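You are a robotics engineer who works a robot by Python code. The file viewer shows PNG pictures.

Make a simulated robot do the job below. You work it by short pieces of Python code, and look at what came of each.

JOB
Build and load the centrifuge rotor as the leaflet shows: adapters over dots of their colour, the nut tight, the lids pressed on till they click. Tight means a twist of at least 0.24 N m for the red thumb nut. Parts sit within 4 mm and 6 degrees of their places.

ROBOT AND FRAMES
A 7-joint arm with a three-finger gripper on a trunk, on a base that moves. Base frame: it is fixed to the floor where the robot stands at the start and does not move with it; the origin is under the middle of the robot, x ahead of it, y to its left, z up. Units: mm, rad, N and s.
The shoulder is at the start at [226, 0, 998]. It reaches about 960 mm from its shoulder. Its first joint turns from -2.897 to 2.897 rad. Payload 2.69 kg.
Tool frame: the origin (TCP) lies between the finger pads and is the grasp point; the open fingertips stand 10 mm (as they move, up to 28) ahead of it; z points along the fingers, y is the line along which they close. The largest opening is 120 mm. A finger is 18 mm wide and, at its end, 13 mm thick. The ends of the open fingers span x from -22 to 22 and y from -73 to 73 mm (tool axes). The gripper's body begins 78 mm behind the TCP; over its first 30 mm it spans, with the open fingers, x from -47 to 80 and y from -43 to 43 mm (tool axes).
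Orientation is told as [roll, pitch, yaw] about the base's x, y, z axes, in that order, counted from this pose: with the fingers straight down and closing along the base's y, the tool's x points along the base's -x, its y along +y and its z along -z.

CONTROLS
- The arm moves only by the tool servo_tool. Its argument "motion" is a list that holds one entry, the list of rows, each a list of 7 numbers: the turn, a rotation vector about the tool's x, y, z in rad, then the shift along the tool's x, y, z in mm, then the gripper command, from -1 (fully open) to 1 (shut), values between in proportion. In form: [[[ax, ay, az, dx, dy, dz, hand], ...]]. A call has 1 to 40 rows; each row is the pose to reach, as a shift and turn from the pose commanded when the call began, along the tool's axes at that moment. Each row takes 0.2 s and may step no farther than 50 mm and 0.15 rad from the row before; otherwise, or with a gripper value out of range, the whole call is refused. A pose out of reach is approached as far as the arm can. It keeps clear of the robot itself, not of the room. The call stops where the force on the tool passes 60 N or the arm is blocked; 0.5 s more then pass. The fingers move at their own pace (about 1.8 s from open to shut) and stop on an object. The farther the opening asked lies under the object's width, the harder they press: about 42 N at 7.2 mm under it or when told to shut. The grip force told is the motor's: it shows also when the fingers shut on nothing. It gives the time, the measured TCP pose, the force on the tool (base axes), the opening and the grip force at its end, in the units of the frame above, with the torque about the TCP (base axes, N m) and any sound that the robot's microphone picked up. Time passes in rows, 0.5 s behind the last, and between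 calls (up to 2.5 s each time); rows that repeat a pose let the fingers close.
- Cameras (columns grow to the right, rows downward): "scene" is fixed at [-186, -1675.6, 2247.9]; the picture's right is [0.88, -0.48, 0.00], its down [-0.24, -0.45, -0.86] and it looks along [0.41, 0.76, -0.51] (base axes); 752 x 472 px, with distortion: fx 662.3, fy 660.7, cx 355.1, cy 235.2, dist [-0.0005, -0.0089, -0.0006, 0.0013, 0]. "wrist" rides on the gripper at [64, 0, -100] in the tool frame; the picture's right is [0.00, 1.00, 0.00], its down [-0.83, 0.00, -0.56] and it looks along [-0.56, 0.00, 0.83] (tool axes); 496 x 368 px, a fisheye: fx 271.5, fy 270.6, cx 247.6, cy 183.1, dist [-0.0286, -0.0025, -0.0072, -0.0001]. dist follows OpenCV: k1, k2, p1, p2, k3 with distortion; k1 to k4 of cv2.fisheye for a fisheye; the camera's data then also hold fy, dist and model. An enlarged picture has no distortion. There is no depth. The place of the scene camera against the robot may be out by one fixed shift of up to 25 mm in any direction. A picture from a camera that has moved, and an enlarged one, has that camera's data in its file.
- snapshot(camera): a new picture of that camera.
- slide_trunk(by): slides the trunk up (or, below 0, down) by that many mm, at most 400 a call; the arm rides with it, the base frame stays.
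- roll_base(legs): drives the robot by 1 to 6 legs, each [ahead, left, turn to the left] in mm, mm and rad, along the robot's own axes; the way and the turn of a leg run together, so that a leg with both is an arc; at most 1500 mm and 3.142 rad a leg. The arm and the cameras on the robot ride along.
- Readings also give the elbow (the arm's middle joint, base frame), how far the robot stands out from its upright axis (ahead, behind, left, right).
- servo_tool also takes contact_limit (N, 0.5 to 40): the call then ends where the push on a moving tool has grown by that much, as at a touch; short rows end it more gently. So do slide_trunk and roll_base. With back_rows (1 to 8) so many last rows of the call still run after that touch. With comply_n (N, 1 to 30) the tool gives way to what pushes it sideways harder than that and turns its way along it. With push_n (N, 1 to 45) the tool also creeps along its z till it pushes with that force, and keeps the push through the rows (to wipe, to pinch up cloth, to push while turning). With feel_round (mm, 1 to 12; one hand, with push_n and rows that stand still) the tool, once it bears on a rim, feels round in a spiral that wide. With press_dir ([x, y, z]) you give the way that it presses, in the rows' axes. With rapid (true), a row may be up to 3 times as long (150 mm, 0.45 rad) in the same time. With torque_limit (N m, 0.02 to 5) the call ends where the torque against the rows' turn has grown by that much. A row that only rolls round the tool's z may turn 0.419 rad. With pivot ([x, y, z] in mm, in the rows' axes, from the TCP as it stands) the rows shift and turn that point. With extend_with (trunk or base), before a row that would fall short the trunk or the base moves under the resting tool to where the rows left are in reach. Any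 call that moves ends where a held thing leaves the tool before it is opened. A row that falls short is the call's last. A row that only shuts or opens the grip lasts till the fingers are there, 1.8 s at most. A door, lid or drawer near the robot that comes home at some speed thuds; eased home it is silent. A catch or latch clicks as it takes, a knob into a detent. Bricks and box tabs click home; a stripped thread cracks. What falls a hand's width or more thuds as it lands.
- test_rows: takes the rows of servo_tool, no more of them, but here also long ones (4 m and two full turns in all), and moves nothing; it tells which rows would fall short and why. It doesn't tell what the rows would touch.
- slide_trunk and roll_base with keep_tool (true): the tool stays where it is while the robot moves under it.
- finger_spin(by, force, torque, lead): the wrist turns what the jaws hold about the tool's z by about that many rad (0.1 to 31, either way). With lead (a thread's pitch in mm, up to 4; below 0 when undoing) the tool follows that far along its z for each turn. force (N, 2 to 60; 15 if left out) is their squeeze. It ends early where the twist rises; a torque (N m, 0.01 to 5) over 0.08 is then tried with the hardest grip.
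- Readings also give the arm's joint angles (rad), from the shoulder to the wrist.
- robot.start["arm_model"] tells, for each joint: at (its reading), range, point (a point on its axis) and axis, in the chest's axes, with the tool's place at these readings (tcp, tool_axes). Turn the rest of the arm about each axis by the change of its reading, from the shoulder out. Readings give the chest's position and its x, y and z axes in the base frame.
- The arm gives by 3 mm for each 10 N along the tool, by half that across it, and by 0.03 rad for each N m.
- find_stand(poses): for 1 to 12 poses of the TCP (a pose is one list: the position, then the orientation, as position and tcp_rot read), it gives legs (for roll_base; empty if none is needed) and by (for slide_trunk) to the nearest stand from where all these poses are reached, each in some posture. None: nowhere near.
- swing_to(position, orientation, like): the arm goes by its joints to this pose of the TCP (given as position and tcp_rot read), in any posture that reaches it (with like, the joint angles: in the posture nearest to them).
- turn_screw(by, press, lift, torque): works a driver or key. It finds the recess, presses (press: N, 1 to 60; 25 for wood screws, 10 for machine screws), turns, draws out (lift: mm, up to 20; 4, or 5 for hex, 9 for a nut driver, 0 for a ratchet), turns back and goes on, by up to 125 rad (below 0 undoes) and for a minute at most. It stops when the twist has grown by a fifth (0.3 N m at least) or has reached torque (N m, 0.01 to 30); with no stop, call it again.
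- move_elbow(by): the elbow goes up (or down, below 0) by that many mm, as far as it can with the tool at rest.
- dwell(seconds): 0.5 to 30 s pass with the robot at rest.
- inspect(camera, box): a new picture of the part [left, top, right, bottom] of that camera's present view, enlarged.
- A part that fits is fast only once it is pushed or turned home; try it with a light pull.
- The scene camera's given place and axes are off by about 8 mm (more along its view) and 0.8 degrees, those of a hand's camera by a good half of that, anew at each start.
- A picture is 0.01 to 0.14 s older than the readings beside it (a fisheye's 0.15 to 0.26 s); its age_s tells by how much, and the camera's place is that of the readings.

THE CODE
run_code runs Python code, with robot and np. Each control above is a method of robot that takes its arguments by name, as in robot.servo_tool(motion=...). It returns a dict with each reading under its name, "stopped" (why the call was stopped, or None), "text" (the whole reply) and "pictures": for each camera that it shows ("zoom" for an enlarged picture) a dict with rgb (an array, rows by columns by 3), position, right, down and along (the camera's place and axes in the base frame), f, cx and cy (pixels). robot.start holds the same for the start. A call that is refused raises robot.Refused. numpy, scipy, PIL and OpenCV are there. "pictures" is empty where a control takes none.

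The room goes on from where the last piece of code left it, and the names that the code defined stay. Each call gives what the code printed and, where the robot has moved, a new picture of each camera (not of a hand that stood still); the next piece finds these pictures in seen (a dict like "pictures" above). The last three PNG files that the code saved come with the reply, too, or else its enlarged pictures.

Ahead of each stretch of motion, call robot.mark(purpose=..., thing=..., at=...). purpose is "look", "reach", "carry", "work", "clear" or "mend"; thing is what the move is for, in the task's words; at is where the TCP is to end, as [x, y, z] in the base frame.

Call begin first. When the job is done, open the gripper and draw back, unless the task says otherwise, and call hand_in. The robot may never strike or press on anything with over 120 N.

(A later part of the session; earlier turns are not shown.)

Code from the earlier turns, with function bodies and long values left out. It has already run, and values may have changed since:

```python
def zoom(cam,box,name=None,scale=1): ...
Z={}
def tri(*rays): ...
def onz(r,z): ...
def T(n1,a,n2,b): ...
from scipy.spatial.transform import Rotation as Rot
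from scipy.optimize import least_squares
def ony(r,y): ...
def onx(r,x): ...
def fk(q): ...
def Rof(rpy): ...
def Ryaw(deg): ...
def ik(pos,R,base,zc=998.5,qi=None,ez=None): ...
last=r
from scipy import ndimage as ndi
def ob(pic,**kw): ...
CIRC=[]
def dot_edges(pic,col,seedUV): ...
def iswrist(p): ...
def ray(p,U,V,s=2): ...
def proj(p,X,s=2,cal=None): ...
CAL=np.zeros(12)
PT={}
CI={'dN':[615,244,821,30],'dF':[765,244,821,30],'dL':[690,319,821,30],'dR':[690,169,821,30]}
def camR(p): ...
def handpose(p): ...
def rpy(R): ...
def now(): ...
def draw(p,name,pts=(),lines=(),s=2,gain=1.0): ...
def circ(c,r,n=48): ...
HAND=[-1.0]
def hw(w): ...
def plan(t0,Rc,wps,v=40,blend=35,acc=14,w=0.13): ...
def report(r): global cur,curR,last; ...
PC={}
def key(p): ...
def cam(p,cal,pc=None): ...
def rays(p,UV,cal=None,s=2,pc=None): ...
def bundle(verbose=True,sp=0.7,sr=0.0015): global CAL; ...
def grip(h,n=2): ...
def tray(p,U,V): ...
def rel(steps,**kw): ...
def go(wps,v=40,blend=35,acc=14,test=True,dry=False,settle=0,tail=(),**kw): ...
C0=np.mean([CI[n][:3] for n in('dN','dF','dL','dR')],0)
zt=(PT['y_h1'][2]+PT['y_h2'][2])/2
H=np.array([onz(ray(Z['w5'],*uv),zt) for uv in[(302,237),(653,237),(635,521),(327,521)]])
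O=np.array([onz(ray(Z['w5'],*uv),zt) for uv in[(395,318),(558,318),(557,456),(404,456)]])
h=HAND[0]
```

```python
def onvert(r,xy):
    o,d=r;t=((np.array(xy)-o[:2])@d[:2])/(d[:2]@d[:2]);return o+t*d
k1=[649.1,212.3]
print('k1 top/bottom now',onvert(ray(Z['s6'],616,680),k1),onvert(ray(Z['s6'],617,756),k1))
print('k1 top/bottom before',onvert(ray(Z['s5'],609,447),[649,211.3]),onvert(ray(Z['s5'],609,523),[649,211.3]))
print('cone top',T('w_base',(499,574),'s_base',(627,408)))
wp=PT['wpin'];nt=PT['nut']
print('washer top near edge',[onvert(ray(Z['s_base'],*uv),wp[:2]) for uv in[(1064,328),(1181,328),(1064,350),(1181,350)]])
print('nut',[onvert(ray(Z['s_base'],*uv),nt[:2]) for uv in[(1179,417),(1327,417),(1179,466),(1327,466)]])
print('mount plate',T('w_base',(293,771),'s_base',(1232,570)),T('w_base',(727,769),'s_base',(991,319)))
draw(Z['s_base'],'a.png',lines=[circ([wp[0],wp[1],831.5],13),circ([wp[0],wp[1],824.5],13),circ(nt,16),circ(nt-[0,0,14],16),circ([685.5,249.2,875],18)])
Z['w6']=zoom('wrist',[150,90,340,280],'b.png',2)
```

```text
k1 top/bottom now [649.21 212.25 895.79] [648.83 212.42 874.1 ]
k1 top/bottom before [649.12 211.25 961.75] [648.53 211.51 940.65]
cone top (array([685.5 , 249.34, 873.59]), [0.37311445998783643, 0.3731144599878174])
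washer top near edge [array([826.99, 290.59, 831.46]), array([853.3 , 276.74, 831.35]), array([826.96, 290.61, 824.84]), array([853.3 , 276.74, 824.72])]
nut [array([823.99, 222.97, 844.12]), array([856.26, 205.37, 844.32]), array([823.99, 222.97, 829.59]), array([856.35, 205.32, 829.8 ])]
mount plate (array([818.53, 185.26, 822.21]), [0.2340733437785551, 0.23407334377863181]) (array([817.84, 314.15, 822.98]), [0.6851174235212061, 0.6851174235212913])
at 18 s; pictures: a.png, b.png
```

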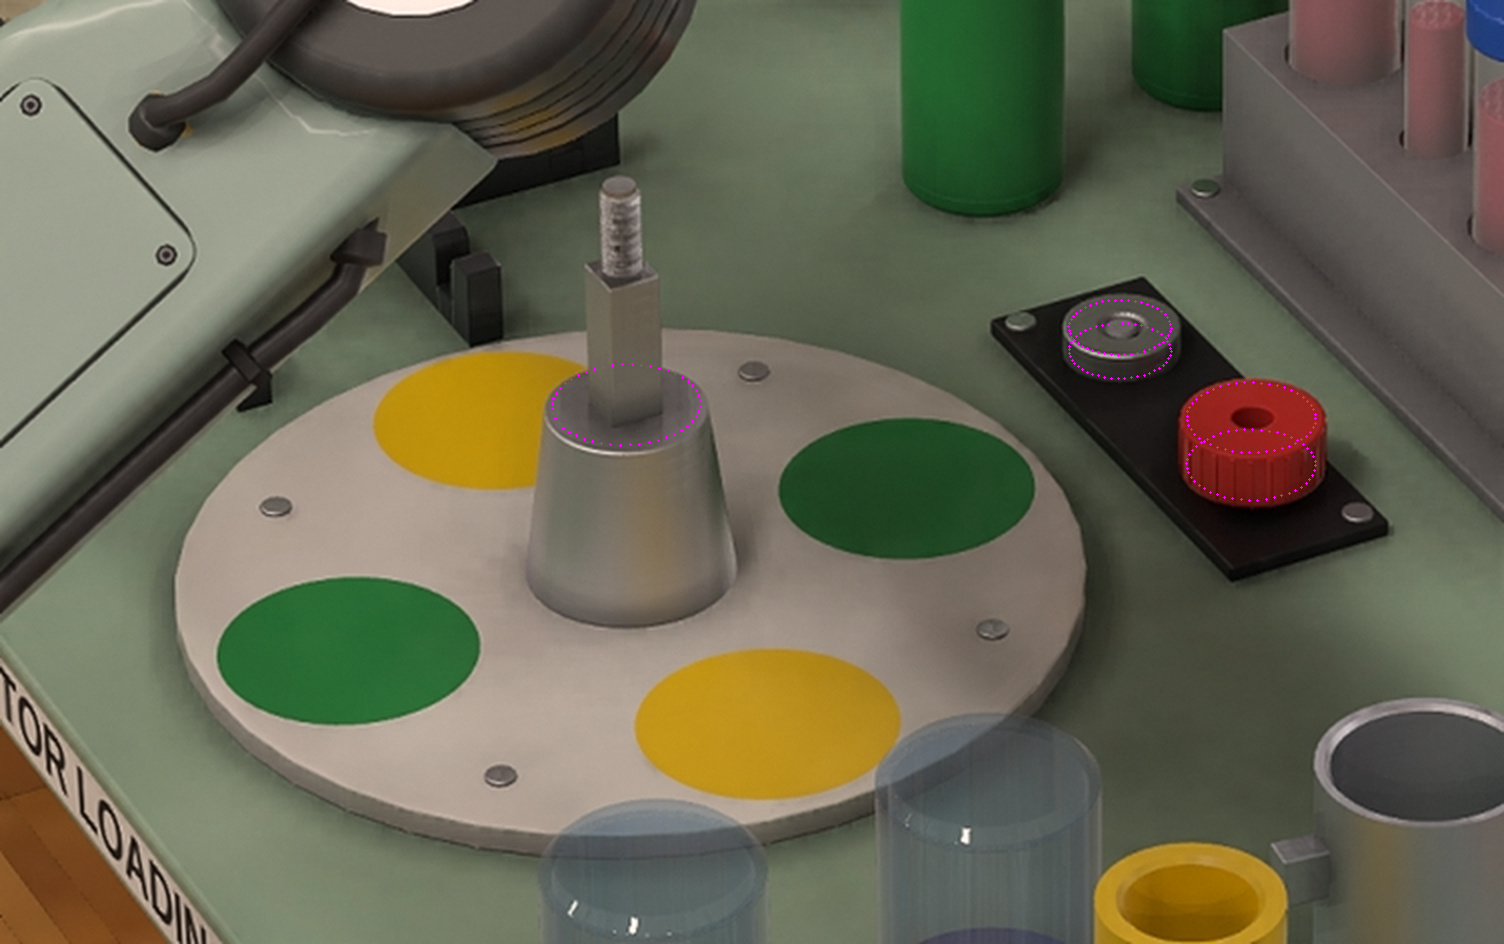

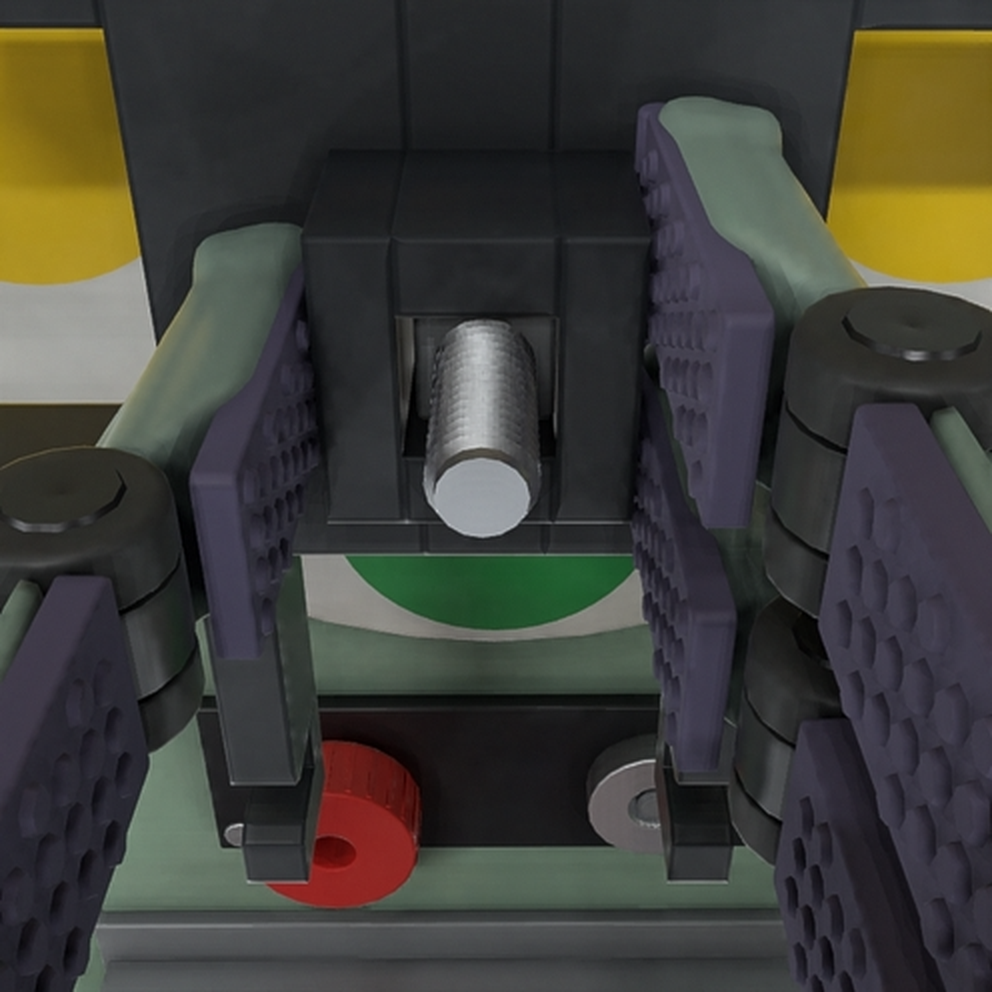

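```python
SP=np.array([685.5,249.25])
robot.mark(purpose='clear',thing='rotor yoke',at=[686,249.5,955])
grip(hw(44),1)
robot.mark(purpose='reach',thing='washer',at=[839.6,284,853])
go([((688,249.8,960),None,None),((815,278,950),None,None),((839.6,284.1,905),Ryaw(0),None),((839.6,284.1,882),None,None)],v=35,blend=25,settle=2)
def fitc(p,c,r,win=6,arc=None,free=(0,1),sign=0,n=72,chan=None,verbose=False):
    """fit a level circle (centre c, radius r) to picture edges; win in 1x px"""
    im=p['rgb'].astype(float)
    if chan is not None: im=(im@np.array(chan,float))[...,None]
    im=ndi.gaussian_filter(im,(0.7,0.7,0));x=np.r_[c,r].astype(float);free=list(free)
    for it,wn in enumerate((win,max(2,win/2),2)):
        a=np.linspace(0,2*np.pi,n,endpoint=False) if arc is None else np.radians(np.concatenate([np.linspace(a0,a1,max(3,int(n*(a1-a0)/360))) for a0,a1 in arc]))
        e=np.c_[np.cos(a),np.sin(a),0*a];X=x[:3]+x[3]*e
        uv=proj(p,X,1);tg=proj(p,X+0.1*np.c_[-e[:,1],e[:,0],0*a],1)-uv;nr=np.c_[tg[:,1],-tg[:,0]];nr/=np.linalg.norm(nr,axis=1)[:,None]
        nr*=np.sign(np.sum(nr*(proj(p,X+0.1*e,1)-uv),1))[:,None]
        ts=np.arange(-wn,wn+.01,0.25);S=uv[:,None]+nr[:,None]*ts[None,:,None]
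        val=np.stack([ndi.map_coordinates(im[...,k],[S[...,1],S[...,0]],order=1,mode='nearest') for k in range(im.shape[2])],-1)
        g=np.gradient(val,axis=1);g=np.linalg.norm(g,axis=2) if sign==0 else sign*g.mean(2)
        g=ndi.gaussian_filter1d(g,1.5,axis=1);i=g.argmax(1);gm=g.max(1)
        ok=(i>0)&(i<len(ts)-1)&(gm>0.25*np.median(gm))&(uv[:,0]>3)&(uv[:,1]>3)&(uv[:,0]<im.shape[1]-4)&(uv[:,1]<im.shape[0]-4)
        pts=(uv+nr*ts[i][:,None])[ok];o,d=rays(p,pts,s=1)
        def f(y):
            xx=x.copy();xx[free]=y;Q=o+d*((xx[2]-o[2])/d[:,2])[:,None];return np.hypot(Q[:,0]-xx[0],Q[:,1]-xx[1])-xx[3]
        s=least_squares(f,x[free],loss='cauchy',f_scale=0.2);x[free]=s.x
    res=f(s.x);inl=np.abs(res)<0.4
    if verbose: print('fit',x,'inl',inl.sum(),'/',len(a),'rms',np.sqrt(np.mean(res[inl]**2)).round(2))
    return x,(pts[inl]+.5)*2-.5
def wzoom(X,half=60,name=None):
    """enlarge the wrist view round world point X"""
    p=robot.snapshot(camera='wrist')['pictures']['wrist'];o,R=cam(p,CAL);Y=(np.array(X,float)-o)@R
    rr=np.hypot(Y[0],Y[1]);th=np.arctan2(rr,Y[2]);k=p['dist'];td=th*(1+k[0]*th**2+k[1]*th**4+k[2]*th**6+k[3]*th**8)
    u=p['cx']+p['f']*td*Y[0]/max(rr,1e-9);v=p['cy']+p['fy']*td*Y[1]/max(rr,1e-9)
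    return zoom('wrist',[max(0,u-half),max(0,v-half),min(496,u+half),min(368,v+half)],name,2)
def szoom(X,half=30,name=None):
    p=robot.start['pictures']['scene'];u,v=proj(p,X,1)
    return zoom('scene',[u-half*1.59,v-half,u+half*1.59,v+half],name,2)
p=Z['w7']=wzoom([839.6,284.1,831.5],70)
x,_=fitc(p,[839.6,284.1,831.5],15,free=(0,1,3),verbose=True)
draw(p,'a.png',lines=[circ(x[:3],x[3])])
```

```text
t 18.9 pose [685.74 249.21 928.79] [ 0.01 -0.08 -0.01] read [685.4, 248.8, 927.8] F [-0.4, -0.5, -1.1] M [0.03, 0.01, -0.02] w 43.9 g 0.0 
   q [1.169, 1.782, -1.143, 2.285, -1.129, 1.74, -2.496] elb [387.4, 63.1, 1086.2] trunk [-576.0, 37.0]   ['mean force: [0.0, 0.12, -0.8]', "joints allow a turn about the tool's z of: [1.396, -0.524]"]
t 21.2 pose [840.5  283.35 880.78] [ 0.52  0.12 -0.14] read [840.5, 282.7, 882.4] F [0.0, -0.5, 0.4] M [-0.03, 0.01, -0.03] w 43.9 g 0.1 
   q [0.733, 1.803, -1.419, 1.929, -1.293, 1.625, -2.473] elb [535.9, 88.0, 1085.7] trunk [-576.0, 37.0]   ['mean force: [-0.06, 0.11, -0.21]', "joints allow a turn about the tool's z of: [5.585, -0.524]"]
fit [840.89 284.38 831.5   14.79] inl 72 / 72 rms 0.06
at 21 s; pictures: scene, wrist, a.png
```

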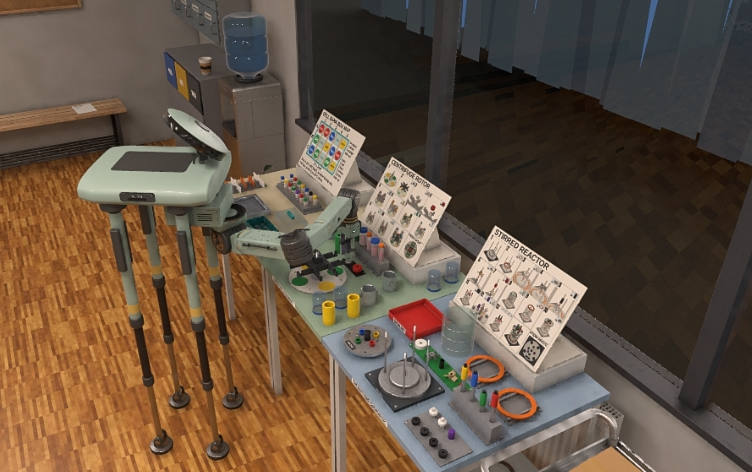

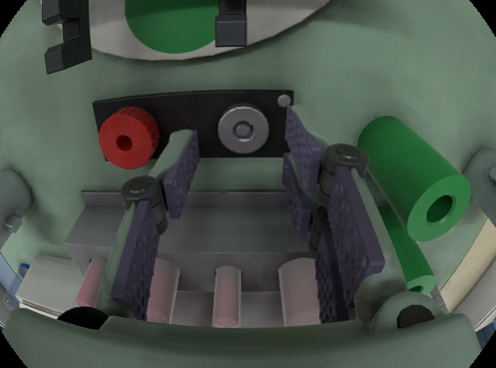

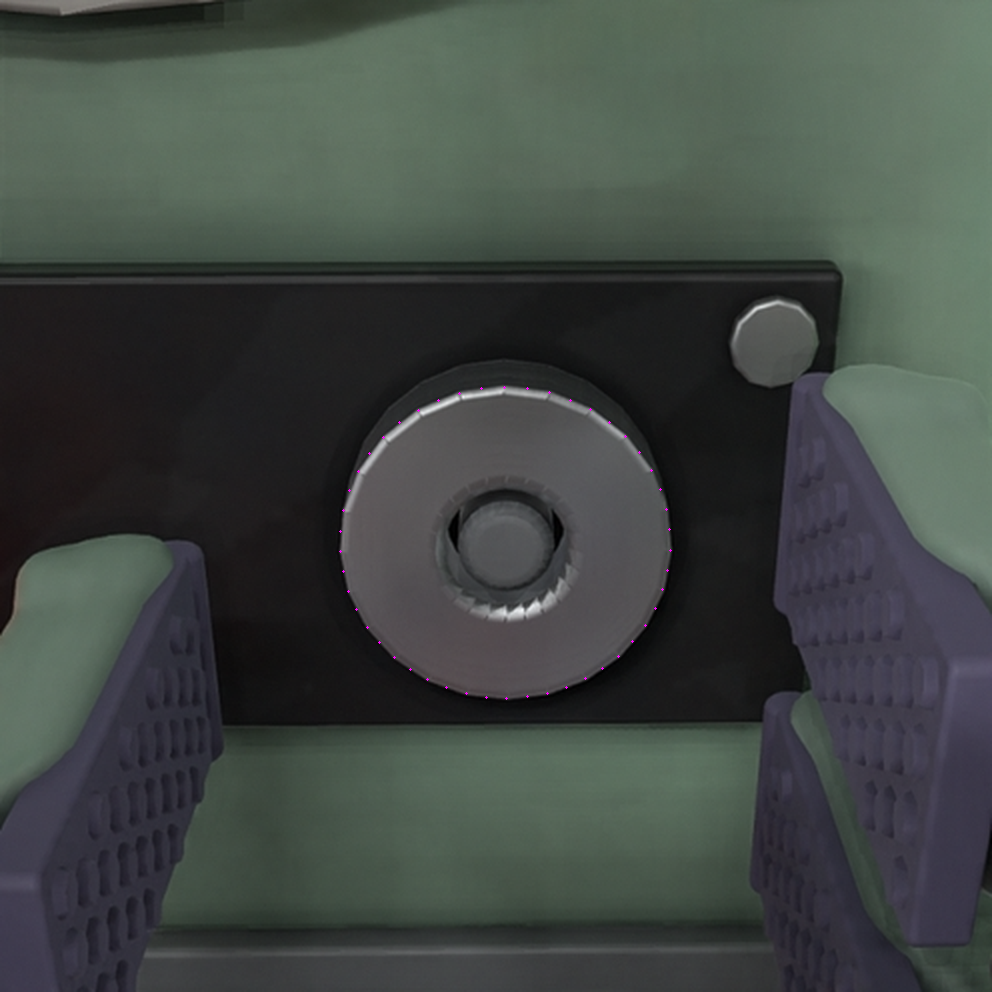

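```python
robot.mark(purpose='reach',thing='washer',at=[840.6,284.3,853.6])
go([((840.6,284.3,853.6),Ryaw(0),hw(40))],v=15,acc=6,settle=1,tail=[hw(24)])
p=Z['w8']=wzoom([840.6,284.3,831.5],80)
x,_=fitc(p,[840.6,284.3,831.5],15,free=(0,1,3),verbose=True)
draw(p,'a.png',lines=[circ(x[:3],x[3])])
```

```text
t 23.7 pose [840.87 285.51 856.04] [-0.29 -0.04 -0.17] read [839.3, 284.0, 855.2] F [-0.6, -0.6, -0.2] M [0.01, -0.01, -0.02] w 28.8 g 23.9 
   q [0.726, 1.777, -1.466, 1.953, -1.346, 1.592, -2.454] elb [539.4, 85.1, 1072.9] trunk [-576.0, 37.0]   ['mean force: [-0.13, 0.2, -0.23]', "joints allow a turn about the tool's z of: [5.585, -0.524]"]
fit [841.42 285.43 831.5   15.02] inl 66 / 72 rms 0.08
at 24 s; pictures: scene, wrist, a.png
```

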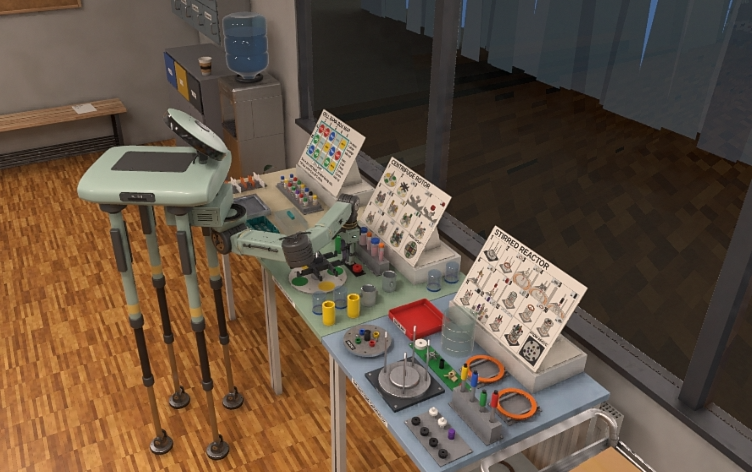

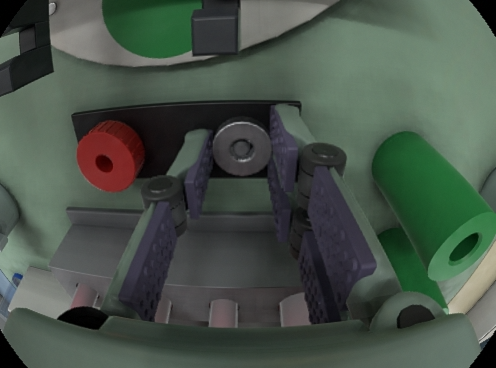

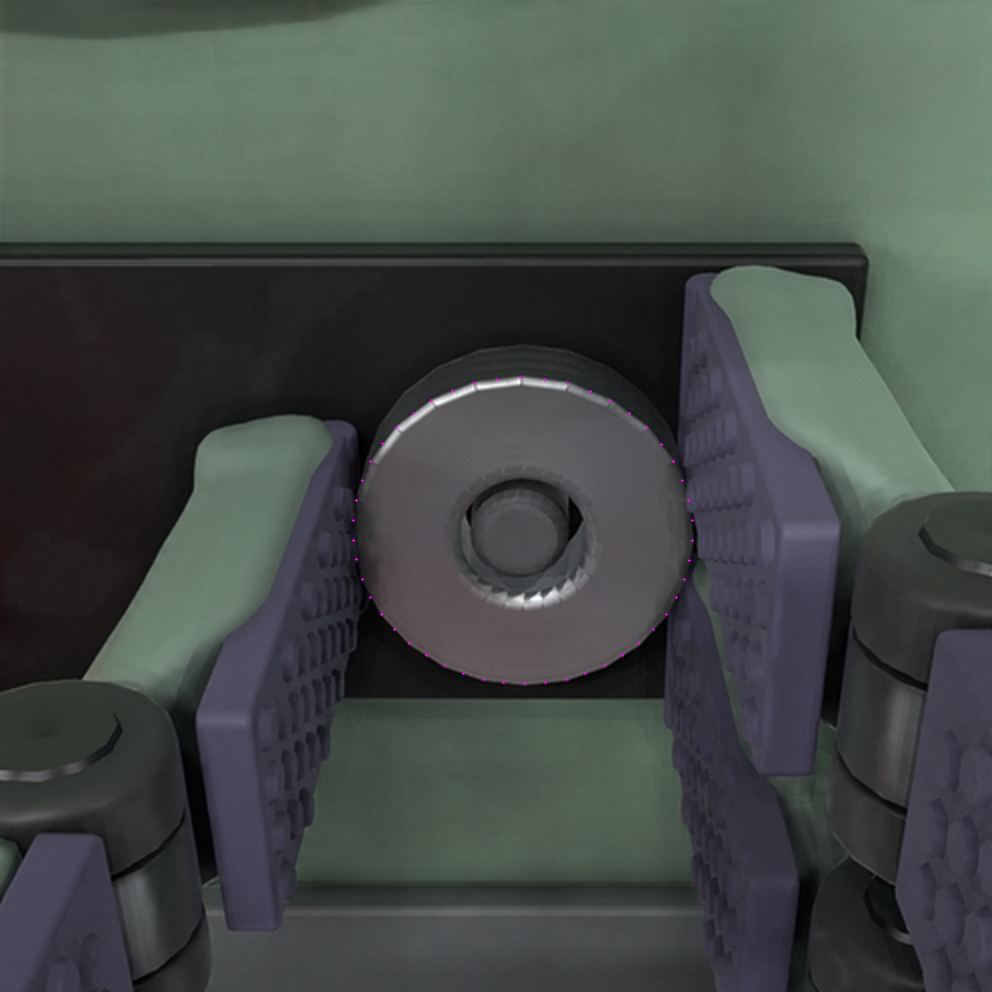

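```python
EST=[None,None]
def meas(r):
    t,R=handpose(robot.snapshot(camera='wrist')['pictures']['wrist'])
    return (t+np.array(r['position']))/2, Rot.from_matrix([R,Rof(r['tcp_rot'])]).mean().as_matrix()
EST[:]=meas(last)
def now(): return EST[0].copy(),EST[1].copy()
def report(r,row=None):
    global last,cur,curR
    last=r;t,R=meas(r)
    if row is not None and not r['stopped']:
        tp=EST[0]+EST[1]@np.array(row[3:6]);Rp=EST[1]@Rot.from_rotvec(row[:3]).as_matrix()
        print('   meas-pred',t-tp,np.degrees(Rot.from_matrix(R@Rp.T).as_rotvec()))
        if np.linalg.norm(t-tp)<3: t=(t+tp)/2;R=Rot.from_matrix([R,Rp]).mean().as_matrix()
    EST[:]=t,R;cur,curR=t,R
    extra=[l for l in r['text'].split('\n') if l.split(':')[0] not in('t','position','tcp_rot','force','torque','width','grip_force','joint angles','elbow','trunk travel left (down, up)','robot x, y, heading','stands out','chest position','chest axes') and not l.startswith('joints allow')]
    print('t',r['t'],'pose',cur,rpy(curR),'F',r['force'],'M',r['torque'],'w',r['width'],'g',r['grip_force'],'\n   q',r['joint angles'],'elb',r['elbow'],'trunk',r['trunk travel left (down, up)'],extra or '')
    return r
def send(rows,**kw):
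    r=robot.servo_tool(motion=[rows],**kw);HAND[0]=rows[-1][6];return report(r,rows[-1])
def go(wps,v=40,blend=35,acc=14,test=True,dry=False,settle=0,tail=(),head=(),**kw):
    t0,Rc=now();pre=[[0,0,0,0,0,0,float(h)] for h in head]
    keep=HAND[0]
    if pre: HAND[0]=pre[-1][6]
    rows=pre+plan(t0,Rc,wps,v,blend,acc);HAND[0]=keep
    rows+= [rows[-1]]*settle
    for h in tail: rows.append(rows[-1][:6]+[float(h)])
    assert len(rows)<=40,len(rows)
    if test or dry:
        tr=robot.test_rows(motion=[rows])
        if dry: print(len(rows),tr['text']);return
        if 'every row is in reach' not in tr['text']: raise Exception('TEST: '+tr['text'])
    return send(rows,**kw)
def rel(steps,**kw):
    t0,Rc=now();return send([list(map(float,np.r_[0,0,0,Rc.T@np.array(d,float),HAND[0] if h is None else h])) for d,h in steps],**kw)
def grip(h,n=1): return send([[0,0,0,0,0,0,float(h)]]*n)
robot.mark(purpose='carry',thing='washer',at=[685.3,249.3,977])
x0,y0=EST[0][:2]
go([((x0,y0,880),None,None),((830,282,960),None,None),((740,258,992),None,None),((685.3,249.3,990),Ryaw(0),None),((685.3,249.3,977),None,None)],v=35,blend=25,settle=2)
Z['w9']=zoom('wrist',[160,40,330,210],'a.png',2)
Z['s9']=szoom([685.5,249,935],22,'b.png')
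```

```text
meas-pred [ 1.64 -2.11  0.76] [-0.08  0.04  0.13]
t 26.5 pose [686.12 248.25 977.38] [-0.04  0.02  0.06] F [0.4, -0.1, -0.6] M [-0.01, -0.01, -0.01] w 28.8 g 23.8 
   q [1.152, 1.829, -1.047, 2.203, -1.04, 1.813, -2.513] elb [390.1, 67.3, 1107.7] trunk [-576.0, 37.0] ['mean force: [-0.04, -0.03, -0.41]']
at 27 s; pictures: scene, wrist, a.png, b.png
```

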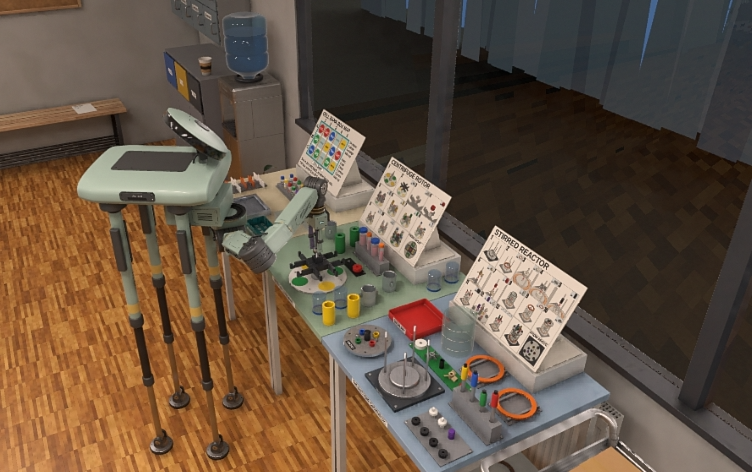

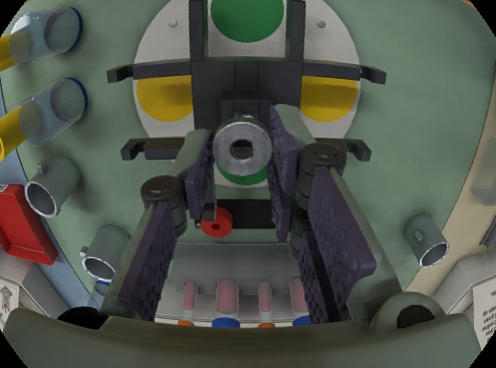

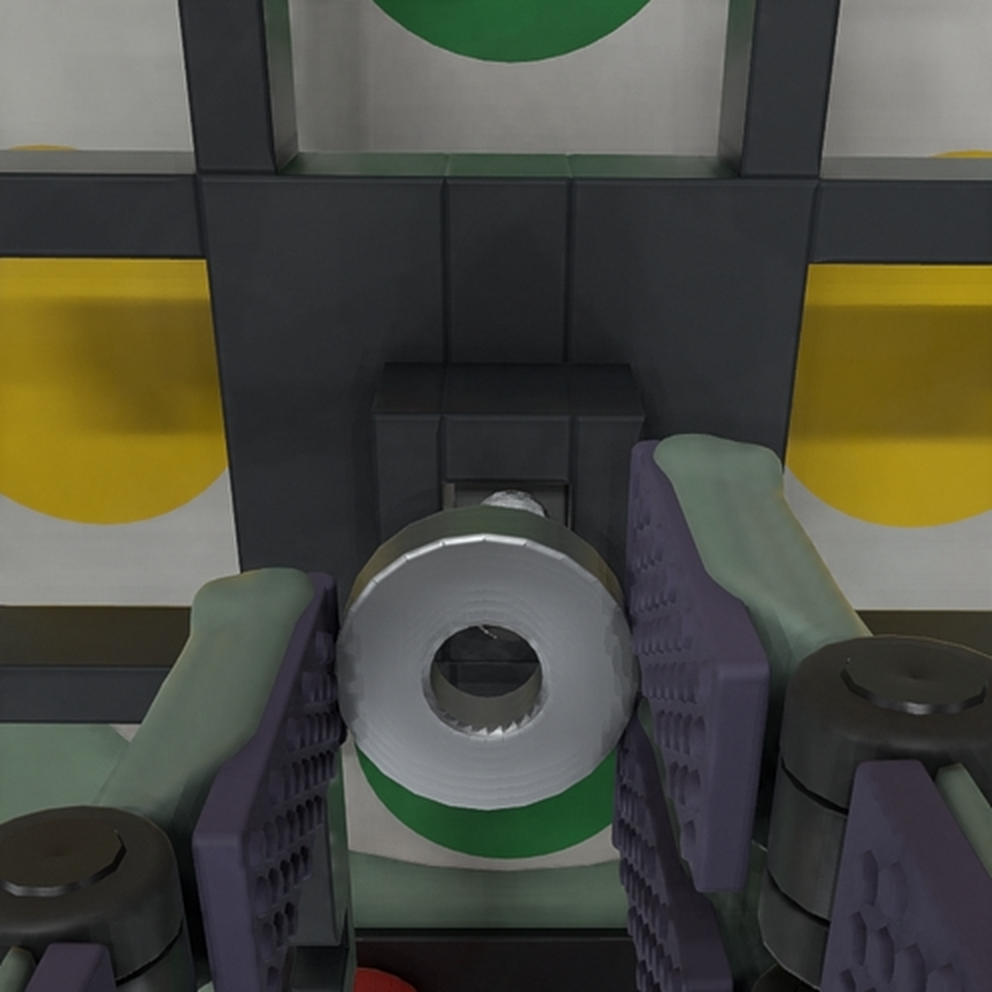

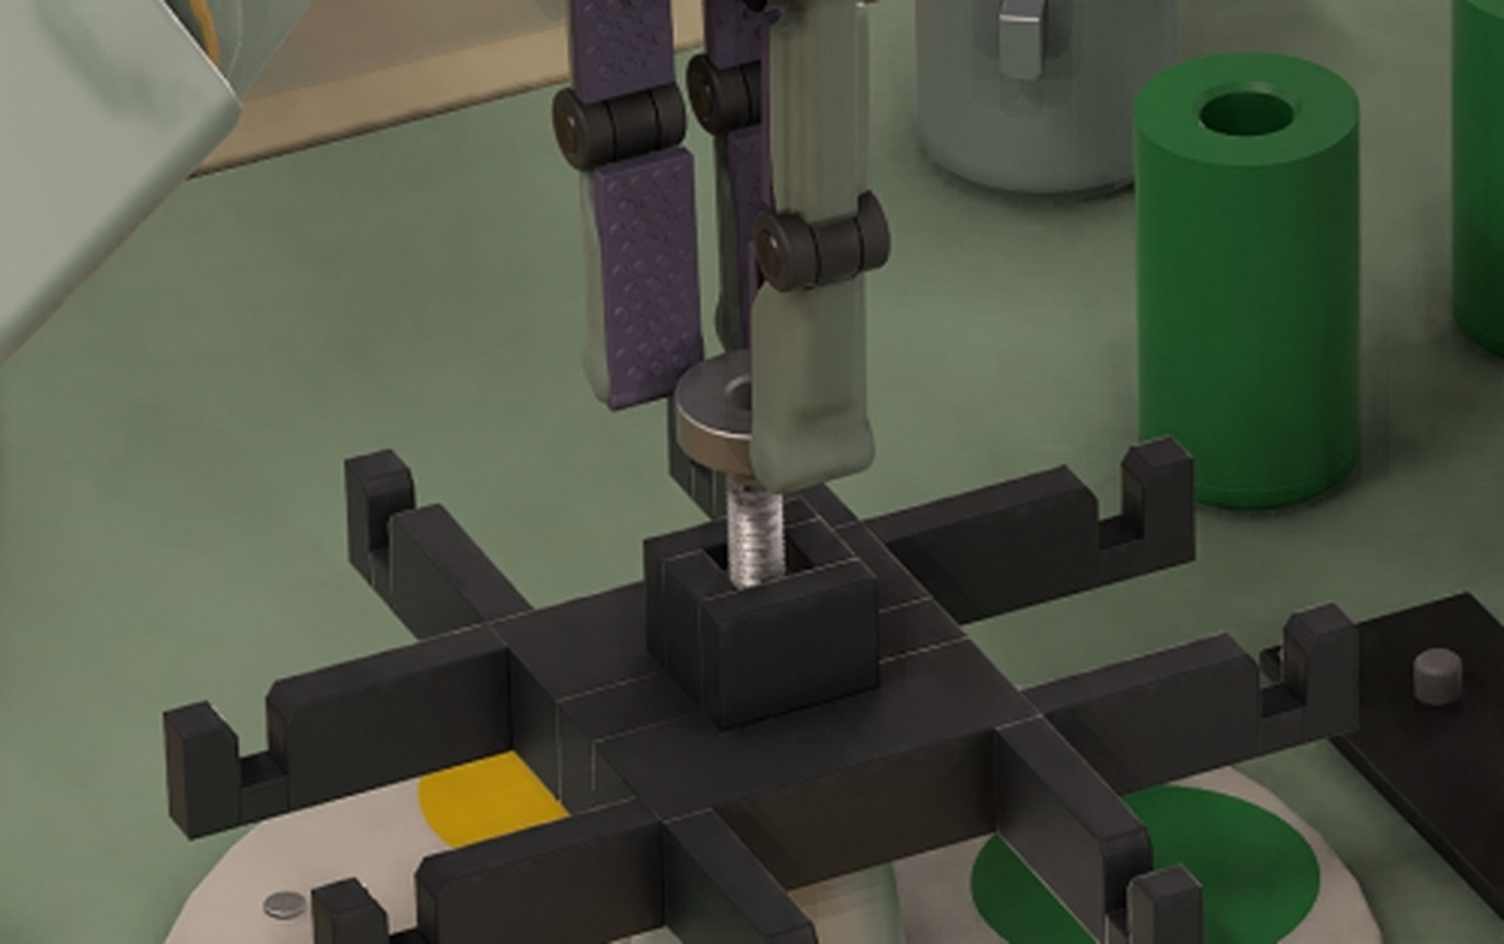

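```python
C0=np.array([685.35,249.2,827.44])
DOT={'dN':(C0+[-75.9,0,0],'g'),'dF':(C0+[75.9,0,0],'g'),'dL':(C0+[-0.05,75.9,0],'y'),'dR':(C0+[0.05,-75.9,0],'y')}
def fish(X,p):
    o,R=cam(p,CAL);Y=(np.array(X,float)-o)@R
    rr=np.hypot(Y[0],Y[1]);th=np.arctan2(rr,Y[2]);k=p['dist'];td=th*(1+k[0]*th**2+k[1]*th**4+k[2]*th**6+k[3]*th**8)
    return p['cx']+p['f']*td*Y[0]/max(rr,1e-9),p['cy']+p['fy']*td*Y[1]/max(rr,1e-9)
def dotpts(p,c,col,win=9):
    im=ndi.gaussian_filter(p['rgb'].astype(float),(0.6,0.6,0))
    a=np.linspace(0,2*np.pi,90,endpoint=False);e=np.c_[np.cos(a),np.sin(a),0*a];X=c+31.82*e
    uv=proj(p,X,1);tg=proj(p,X+0.1*np.c_[-e[:,1],e[:,0],0*a],1)-uv;nr=np.c_[tg[:,1],-tg[:,0]];nr/=np.linalg.norm(nr,axis=1)[:,None]
    nr*=np.sign(np.sum(nr*(proj(p,X+0.1*e,1)-uv),1))[:,None]
    ts=np.arange(-win-3,win+3.01,0.25);out=[]
    for u,n_ in zip(uv,nr):
        S=u+ts[:,None]*n_
        if S.min()<1 or S[:,0].max()>im.shape[1]-2 or S[:,1].max()>im.shape[0]-2: continue
        v=np.stack([ndi.map_coordinates(im[...,k],[S[:,1],S[:,0]],order=1) for k in range(3)],-1)
        ch=v[:,2];g=np.gradient(ndi.gaussian_filter1d(ch,2));g[:12]=0;g[-12:]=0;i=g.argmax()
        if i<12: continue
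        A=v[i-11];B=v[i+11]
        ins=(A[1]>1.5*A[0] and A[1]>1.3*A[2] and A[1]>40) if col=='g' else (A[0]>2*A[2] and A[1]>1.7*A[2] and A[0]>70)
        if not(ins and B.min()>70 and B.max()<1.2*B.min()): continue
        mid=(A[2]+B[2])/2;seg=ch[i-11:i+12];j=np.argmax(seg>mid)
        if j==0: continue
        out.append(u+n_*(ts[i-11+j-1]+0.25*(mid-seg[j-1])/(seg[j]-seg[j-1])))
    return np.array(out).reshape(-1,2)
def locate(verbose=True):
    p0=robot.snapshot(camera='wrist')['pictures']['wrist'];PC.pop(key(p0),None);data=[]
    for n,(c,col) in DOT.items():
        uv=np.array([fish(X,p0) for X in circ(c,36,16)]);lo=np.maximum(uv.min(0),0);hi=np.minimum(uv.max(0),[496,325])
        if (hi-lo).min()<15: continue
        try: p=zoom('wrist',[lo[0],lo[1],hi[0],hi[1]])
        except Exception as ex: continue
        dist=np.linalg.norm(c-p['position']);pts=dotpts(p,c,col,win=max(6,2.5*p['f']/dist))
        if len(pts)>4: data.append((p,c,pts,n))
    k=key(p0)
    def f(e):
        r=[e[:3]/0.8,e[3:]/0.002]
        for p,c,pts,n in data:
            o,d=rays(p,pts,s=1,pc={k:e});Q=o+d*((c[2]-o[2])/d[:,2])[:,None];r.append((np.hypot(*(Q-c)[:,:2].T)-31.82)/0.3)
        return np.concatenate(r)
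    s=least_squares(f,np.zeros(6),loss='soft_l1',x_scale=[1,1,1,.003,.003,.003]);PC[k]=s.x
    if verbose: print('locate',[(d[3],len(d[2])) for d in data],s.x[:3],s.x[3:]*1000,'rms',(0.3*np.sqrt(np.mean(s.fun[6:]**2))).round(2) if data else None)
    o,R=cam(p0,CAL);p1=dict(p0)
    e=s.x;p1['position']=p0['position']+e[:3]
    Re=Rot.from_rotvec(e[3:]).as_matrix()
    for a in('right','down','along'): p1[a]=Re@p0[a]
    return handpose(p1)
t,R=locate();print(t,rpy(R))
x,_=fitc(Z['w9'],[t[0],t[1],t[2]-23.5],14.85,free=(0,1,2),verbose=True,win=10)
xs,_=fitc(Z['s9'],x[:3],14.85,free=(0,2),arc=[(100,230)],verbose=True)
draw(Z['w9'],'a.png',lines=[circ(x[:3],x[3])]);draw(Z['s9'],'b.png',lines=[circ(x[:3],x[3]),circ([685.5,249.25,925],5)])
for z in(919,):print([onz(ray(Z['w9'],*uv),z) for uv in[(372,416),(645,416)]],[onz(ray(Z['w9'],*uv),895.7) for uv in[(197,176),(819,179)]])
```

```text
locate [('dN', 60), ('dF', 31), ('dL', 47), ('dR', 43)] [-1.73 -0.33  0.4 ] [ 2.09 -0.54  0.6 ] rms 0.07
[685.79 246.69 977.86] [-0.04  0.04  0.17]
fit [685.7  246.75 954.54  14.85] inl 67 / 72 rms 0.08
fit [686.22 246.75 954.8   14.85] inl 21 / 26 rms 0.15
[array([670.37, 233.49, 919.  ]), array([670.21, 264.42, 919.  ])] [array([648.92, 211.9 , 895.7 ]), array([648.82, 285.83, 895.7 ])]
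at 27 s; pictures: a.png, b.png
```

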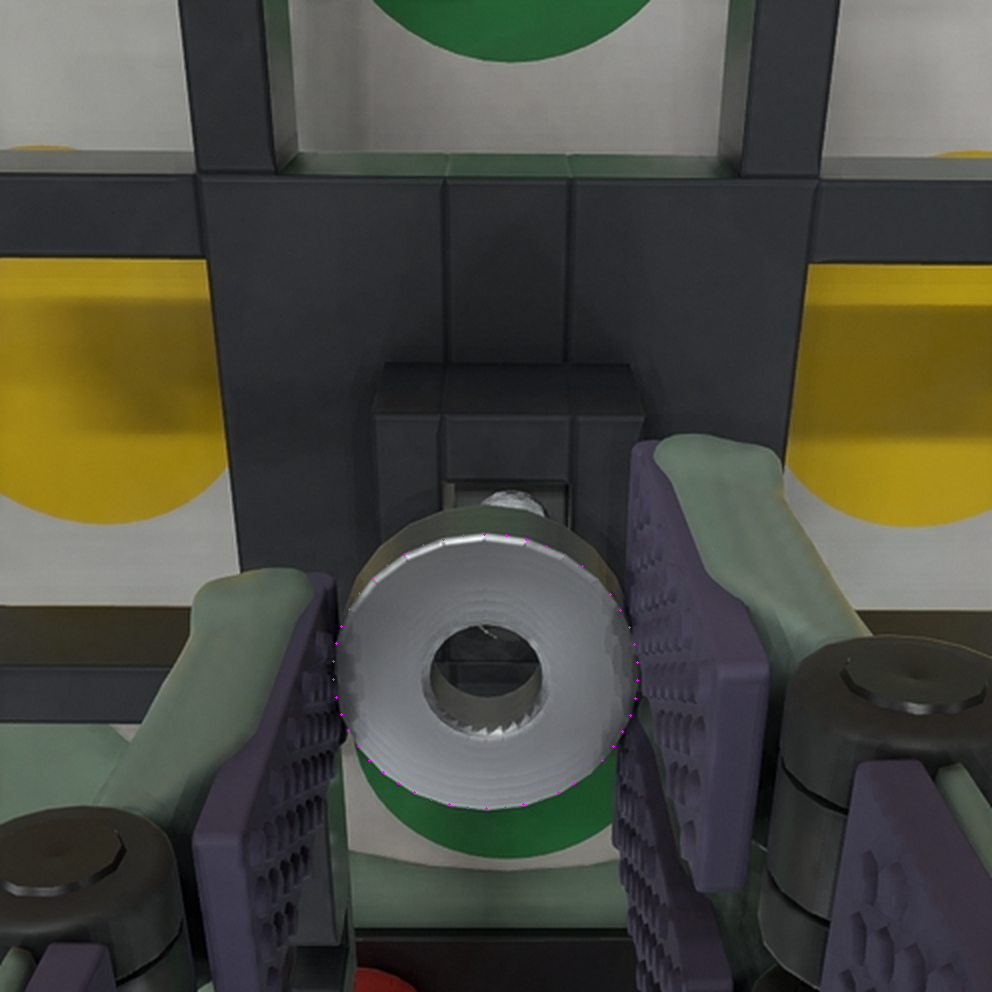

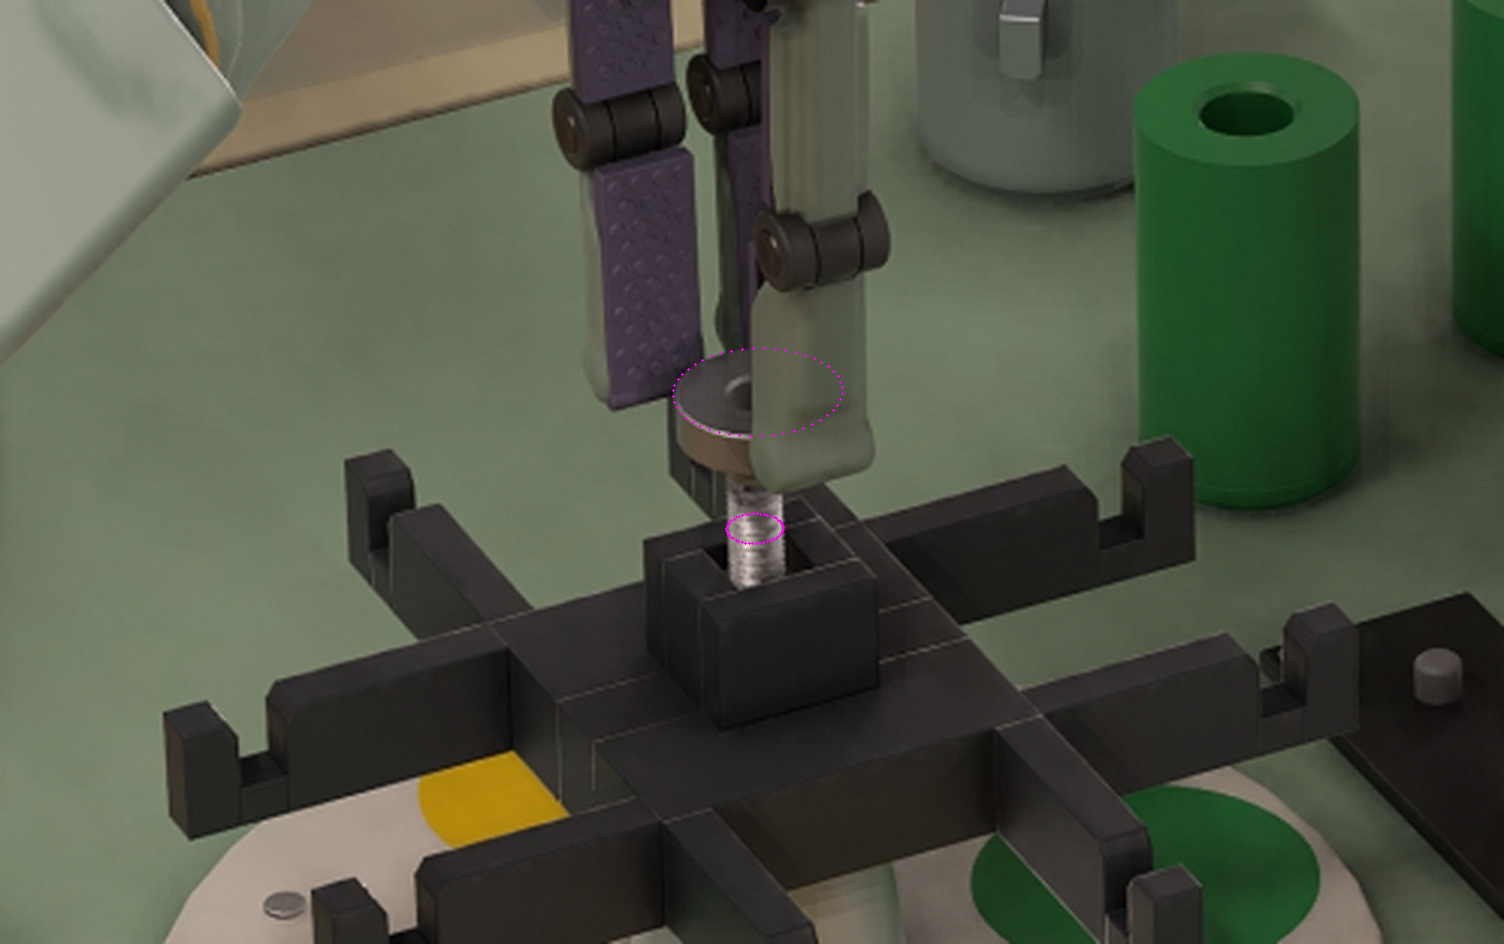

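```python
EST[:]=t,R
robot.mark(purpose='carry',thing='washer',at=[685.5,249.3,950])
rel([((-0.35,2.55,-2),None)]+[((-0.35,2.55,-z),None) for z in (5,8,11,15,19,23,26,28,30)],contact_limit=5)
t,R=locate();print(t,rpy(R))
Z['s10']=szoom([685.5,249,935],22,'b.png')
```

```text
t 29.1 pose [685.68 251.16 950.57] [-0.02 -0.02  0.15] F [0.6, -1.2, 0.9] M [-0.07, -0.05, 0.02] w 28.8 g 24.0 
   q [1.155, 1.794, -1.096, 2.257, -1.091, 1.778, -2.494] elb [387.0, 64.9, 1098.1] trunk [-578.0, 35.0] ["stopped in row 10: the force on the tool changed by as much as was asked; the commanded pose now lies on the row's line, as far along as the tool got"]
locate [('dN', 59), ('dF', 33), ('dL', 47), ('dR', 45)] [-0.83 -1.14  0.09] [ 1.46 -0.9  -0.54] rms 0.07
[684.92 249.99 950.69] [ 0.04 -0.09  0.15]
at 29 s; pictures: scene, wrist, b.png
```

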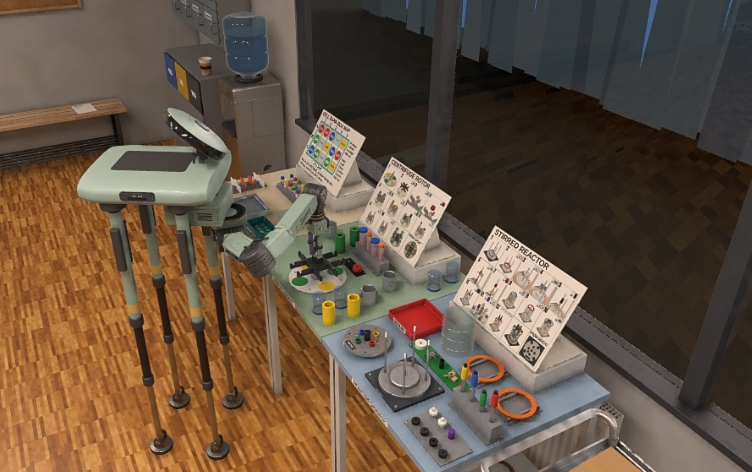

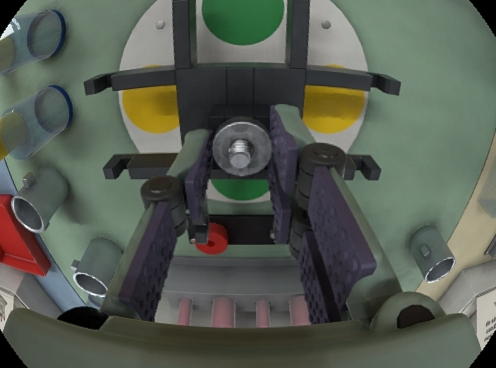

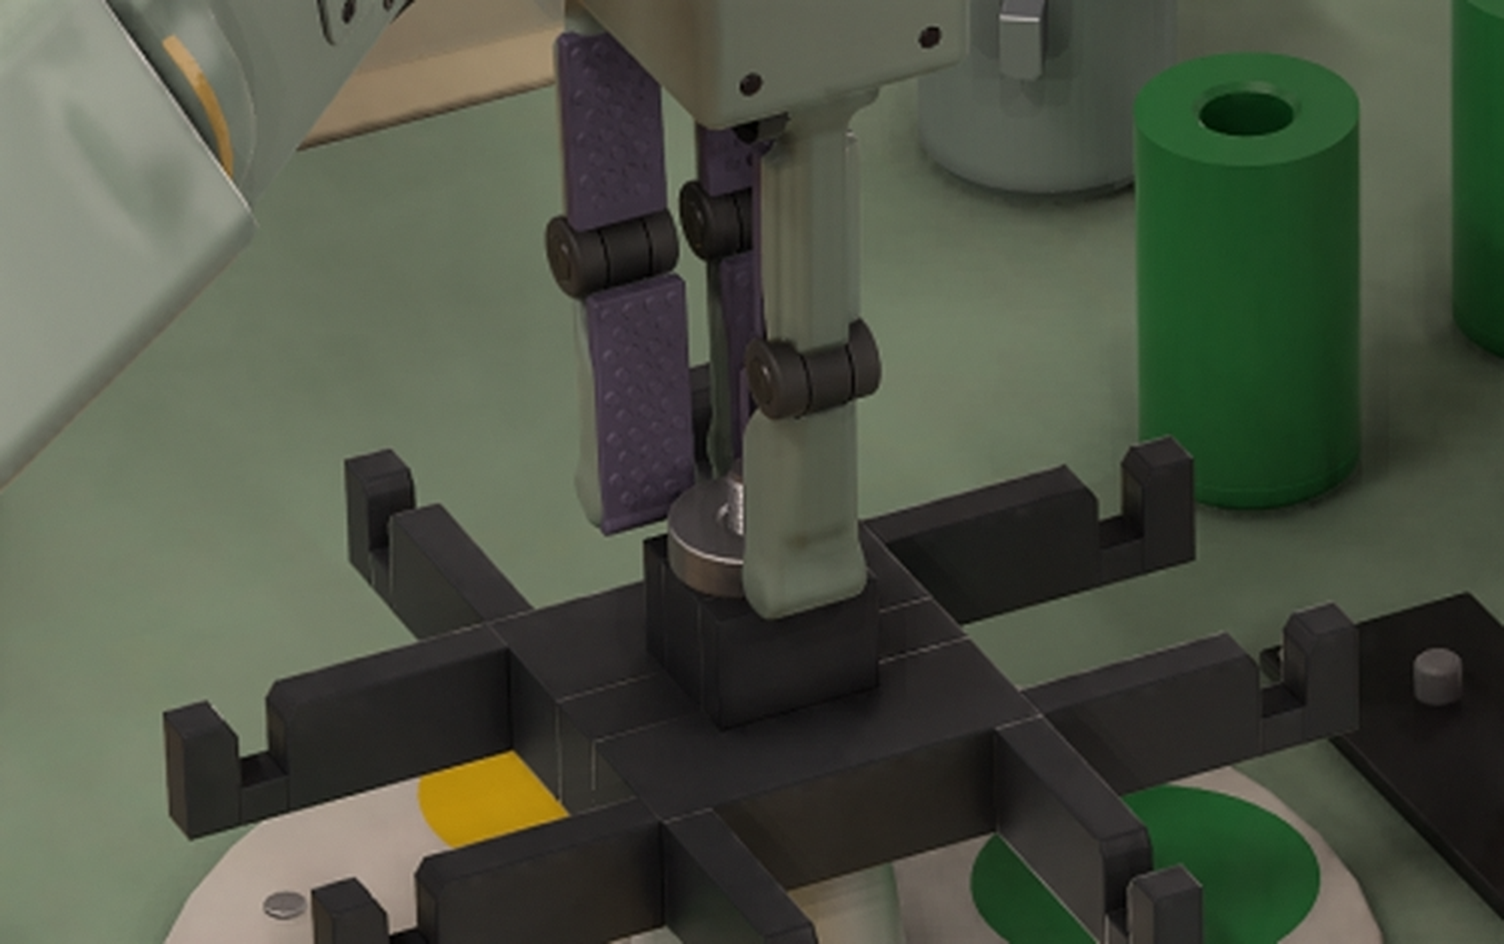

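```python
def report(r,row=None):
    global last,cur,curR
    last=r;t,R=meas(r)
    if row is not None and not r['stopped']:
        tp=EST[0]+EST[1]@np.array(row[3:6]);Rp=EST[1]@Rot.from_rotvec(row[:3]).as_matrix()
        d=t-tp
        print('   meas-pred',d,np.degrees(Rot.from_matrix(R@Rp.T).as_rotvec()))
        if np.linalg.norm(d)<3:
            w=0.5 if np.linalg.norm(row[3:6])<10 else 0.2
            t=t-w*d;R=Rot.from_matrix([R,Rp]).mean(weights=[1-w,w]).as_matrix()
    EST[:]=t,R;cur,curR=t,R
    extra=[l for l in r['text'].split('\n') if l.split(':')[0] not in('t','position','tcp_rot','force','torque','width','grip_force','joint angles','elbow','trunk travel left (down, up)','robot x, y, heading','stands out','chest position','chest axes')]
    print('t',r['t'],'pose',cur,rpy(curR),'F',r['force'],'M',r['torque'],'w',r['width'],'g',r['grip_force'],'\n   q',r['joint angles'],'elb',r['elbow'],'trunk',r['trunk travel left (down, up)'],extra or '')
    return r
EST[:]=t,R
print(robot.test_rows(motion=[[[0,0,a,0,0,0,HAND[0]] for a in np.arange(0.4,5.3,0.4)]])['text'])
robot.mark(purpose='clear',thing='washer',at=[686,250,975])
grip(hw(42))
robot.mark(purpose='reach',thing='red thumb nut',at=[840,214.5,860])
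go([((686,250,982),None,hw(48)),((815,220,965),None,None),((840.3,214.5,920),Ryaw(0),None),((840.3,214.5,892),None,None)],v=35,blend=25,settle=2)
p=Z['w11']=wzoom([840,214.5,844],70)
x,_=fitc(p,[840.3,214.5,844],17.8,free=(0,1,3),verbose=True,win=8)
draw(p,'a.png',lines=[circ(x[:3],x[3])])
Z['s11']=szoom([685.5,249,935],22,'b.png')
```

```text
every row is in reach
   meas-pred [ 0.3   1.48 -0.22] [-0.06  0.07  0.  ]
t 29.9 pose [685.07 250.73 950.58] [ 0.01 -0.05  0.16] F [0.4, 0.3, 0.2] M [0.02, -0.02, -0.01] w 41.7 g 0.1 
   q [1.155, 1.792, -1.094, 2.258, -1.091, 1.778, -2.492] elb [389.9, 65.7, 1097.8] trunk [-578.0, 35.0] ['mean force: [0.06, -0.21, -0.02]', "joints allow a turn about the tool's z of: [1.222, -0.524]"]
   meas-pred [-0.09  1.1  -0.46] [-0.05 -0.04  0.28]
t 32.4 pose [840.23 215.38 891.63] [-0.04 -0.03  0.22] F [0.2, -0.4, -0.7] M [0.02, -0.02, 0.0] w 47.9 g 0.0 
   q [0.815, 1.766, -1.388, 1.838, -1.335, 1.693, -2.644] elb [508.0, 73.6, 1074.9] trunk [-578.0, 35.0] ['mean force: [-0.12, 0.5, -0.31]', "joints allow a turn about the tool's z of: [5.76, -0.349]"]
fit [841.64 214.42 844.    17.78] inl 60 / 72 rms 0.1
at 32 s; pictures: scene, wrist, a.png, b.png
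```

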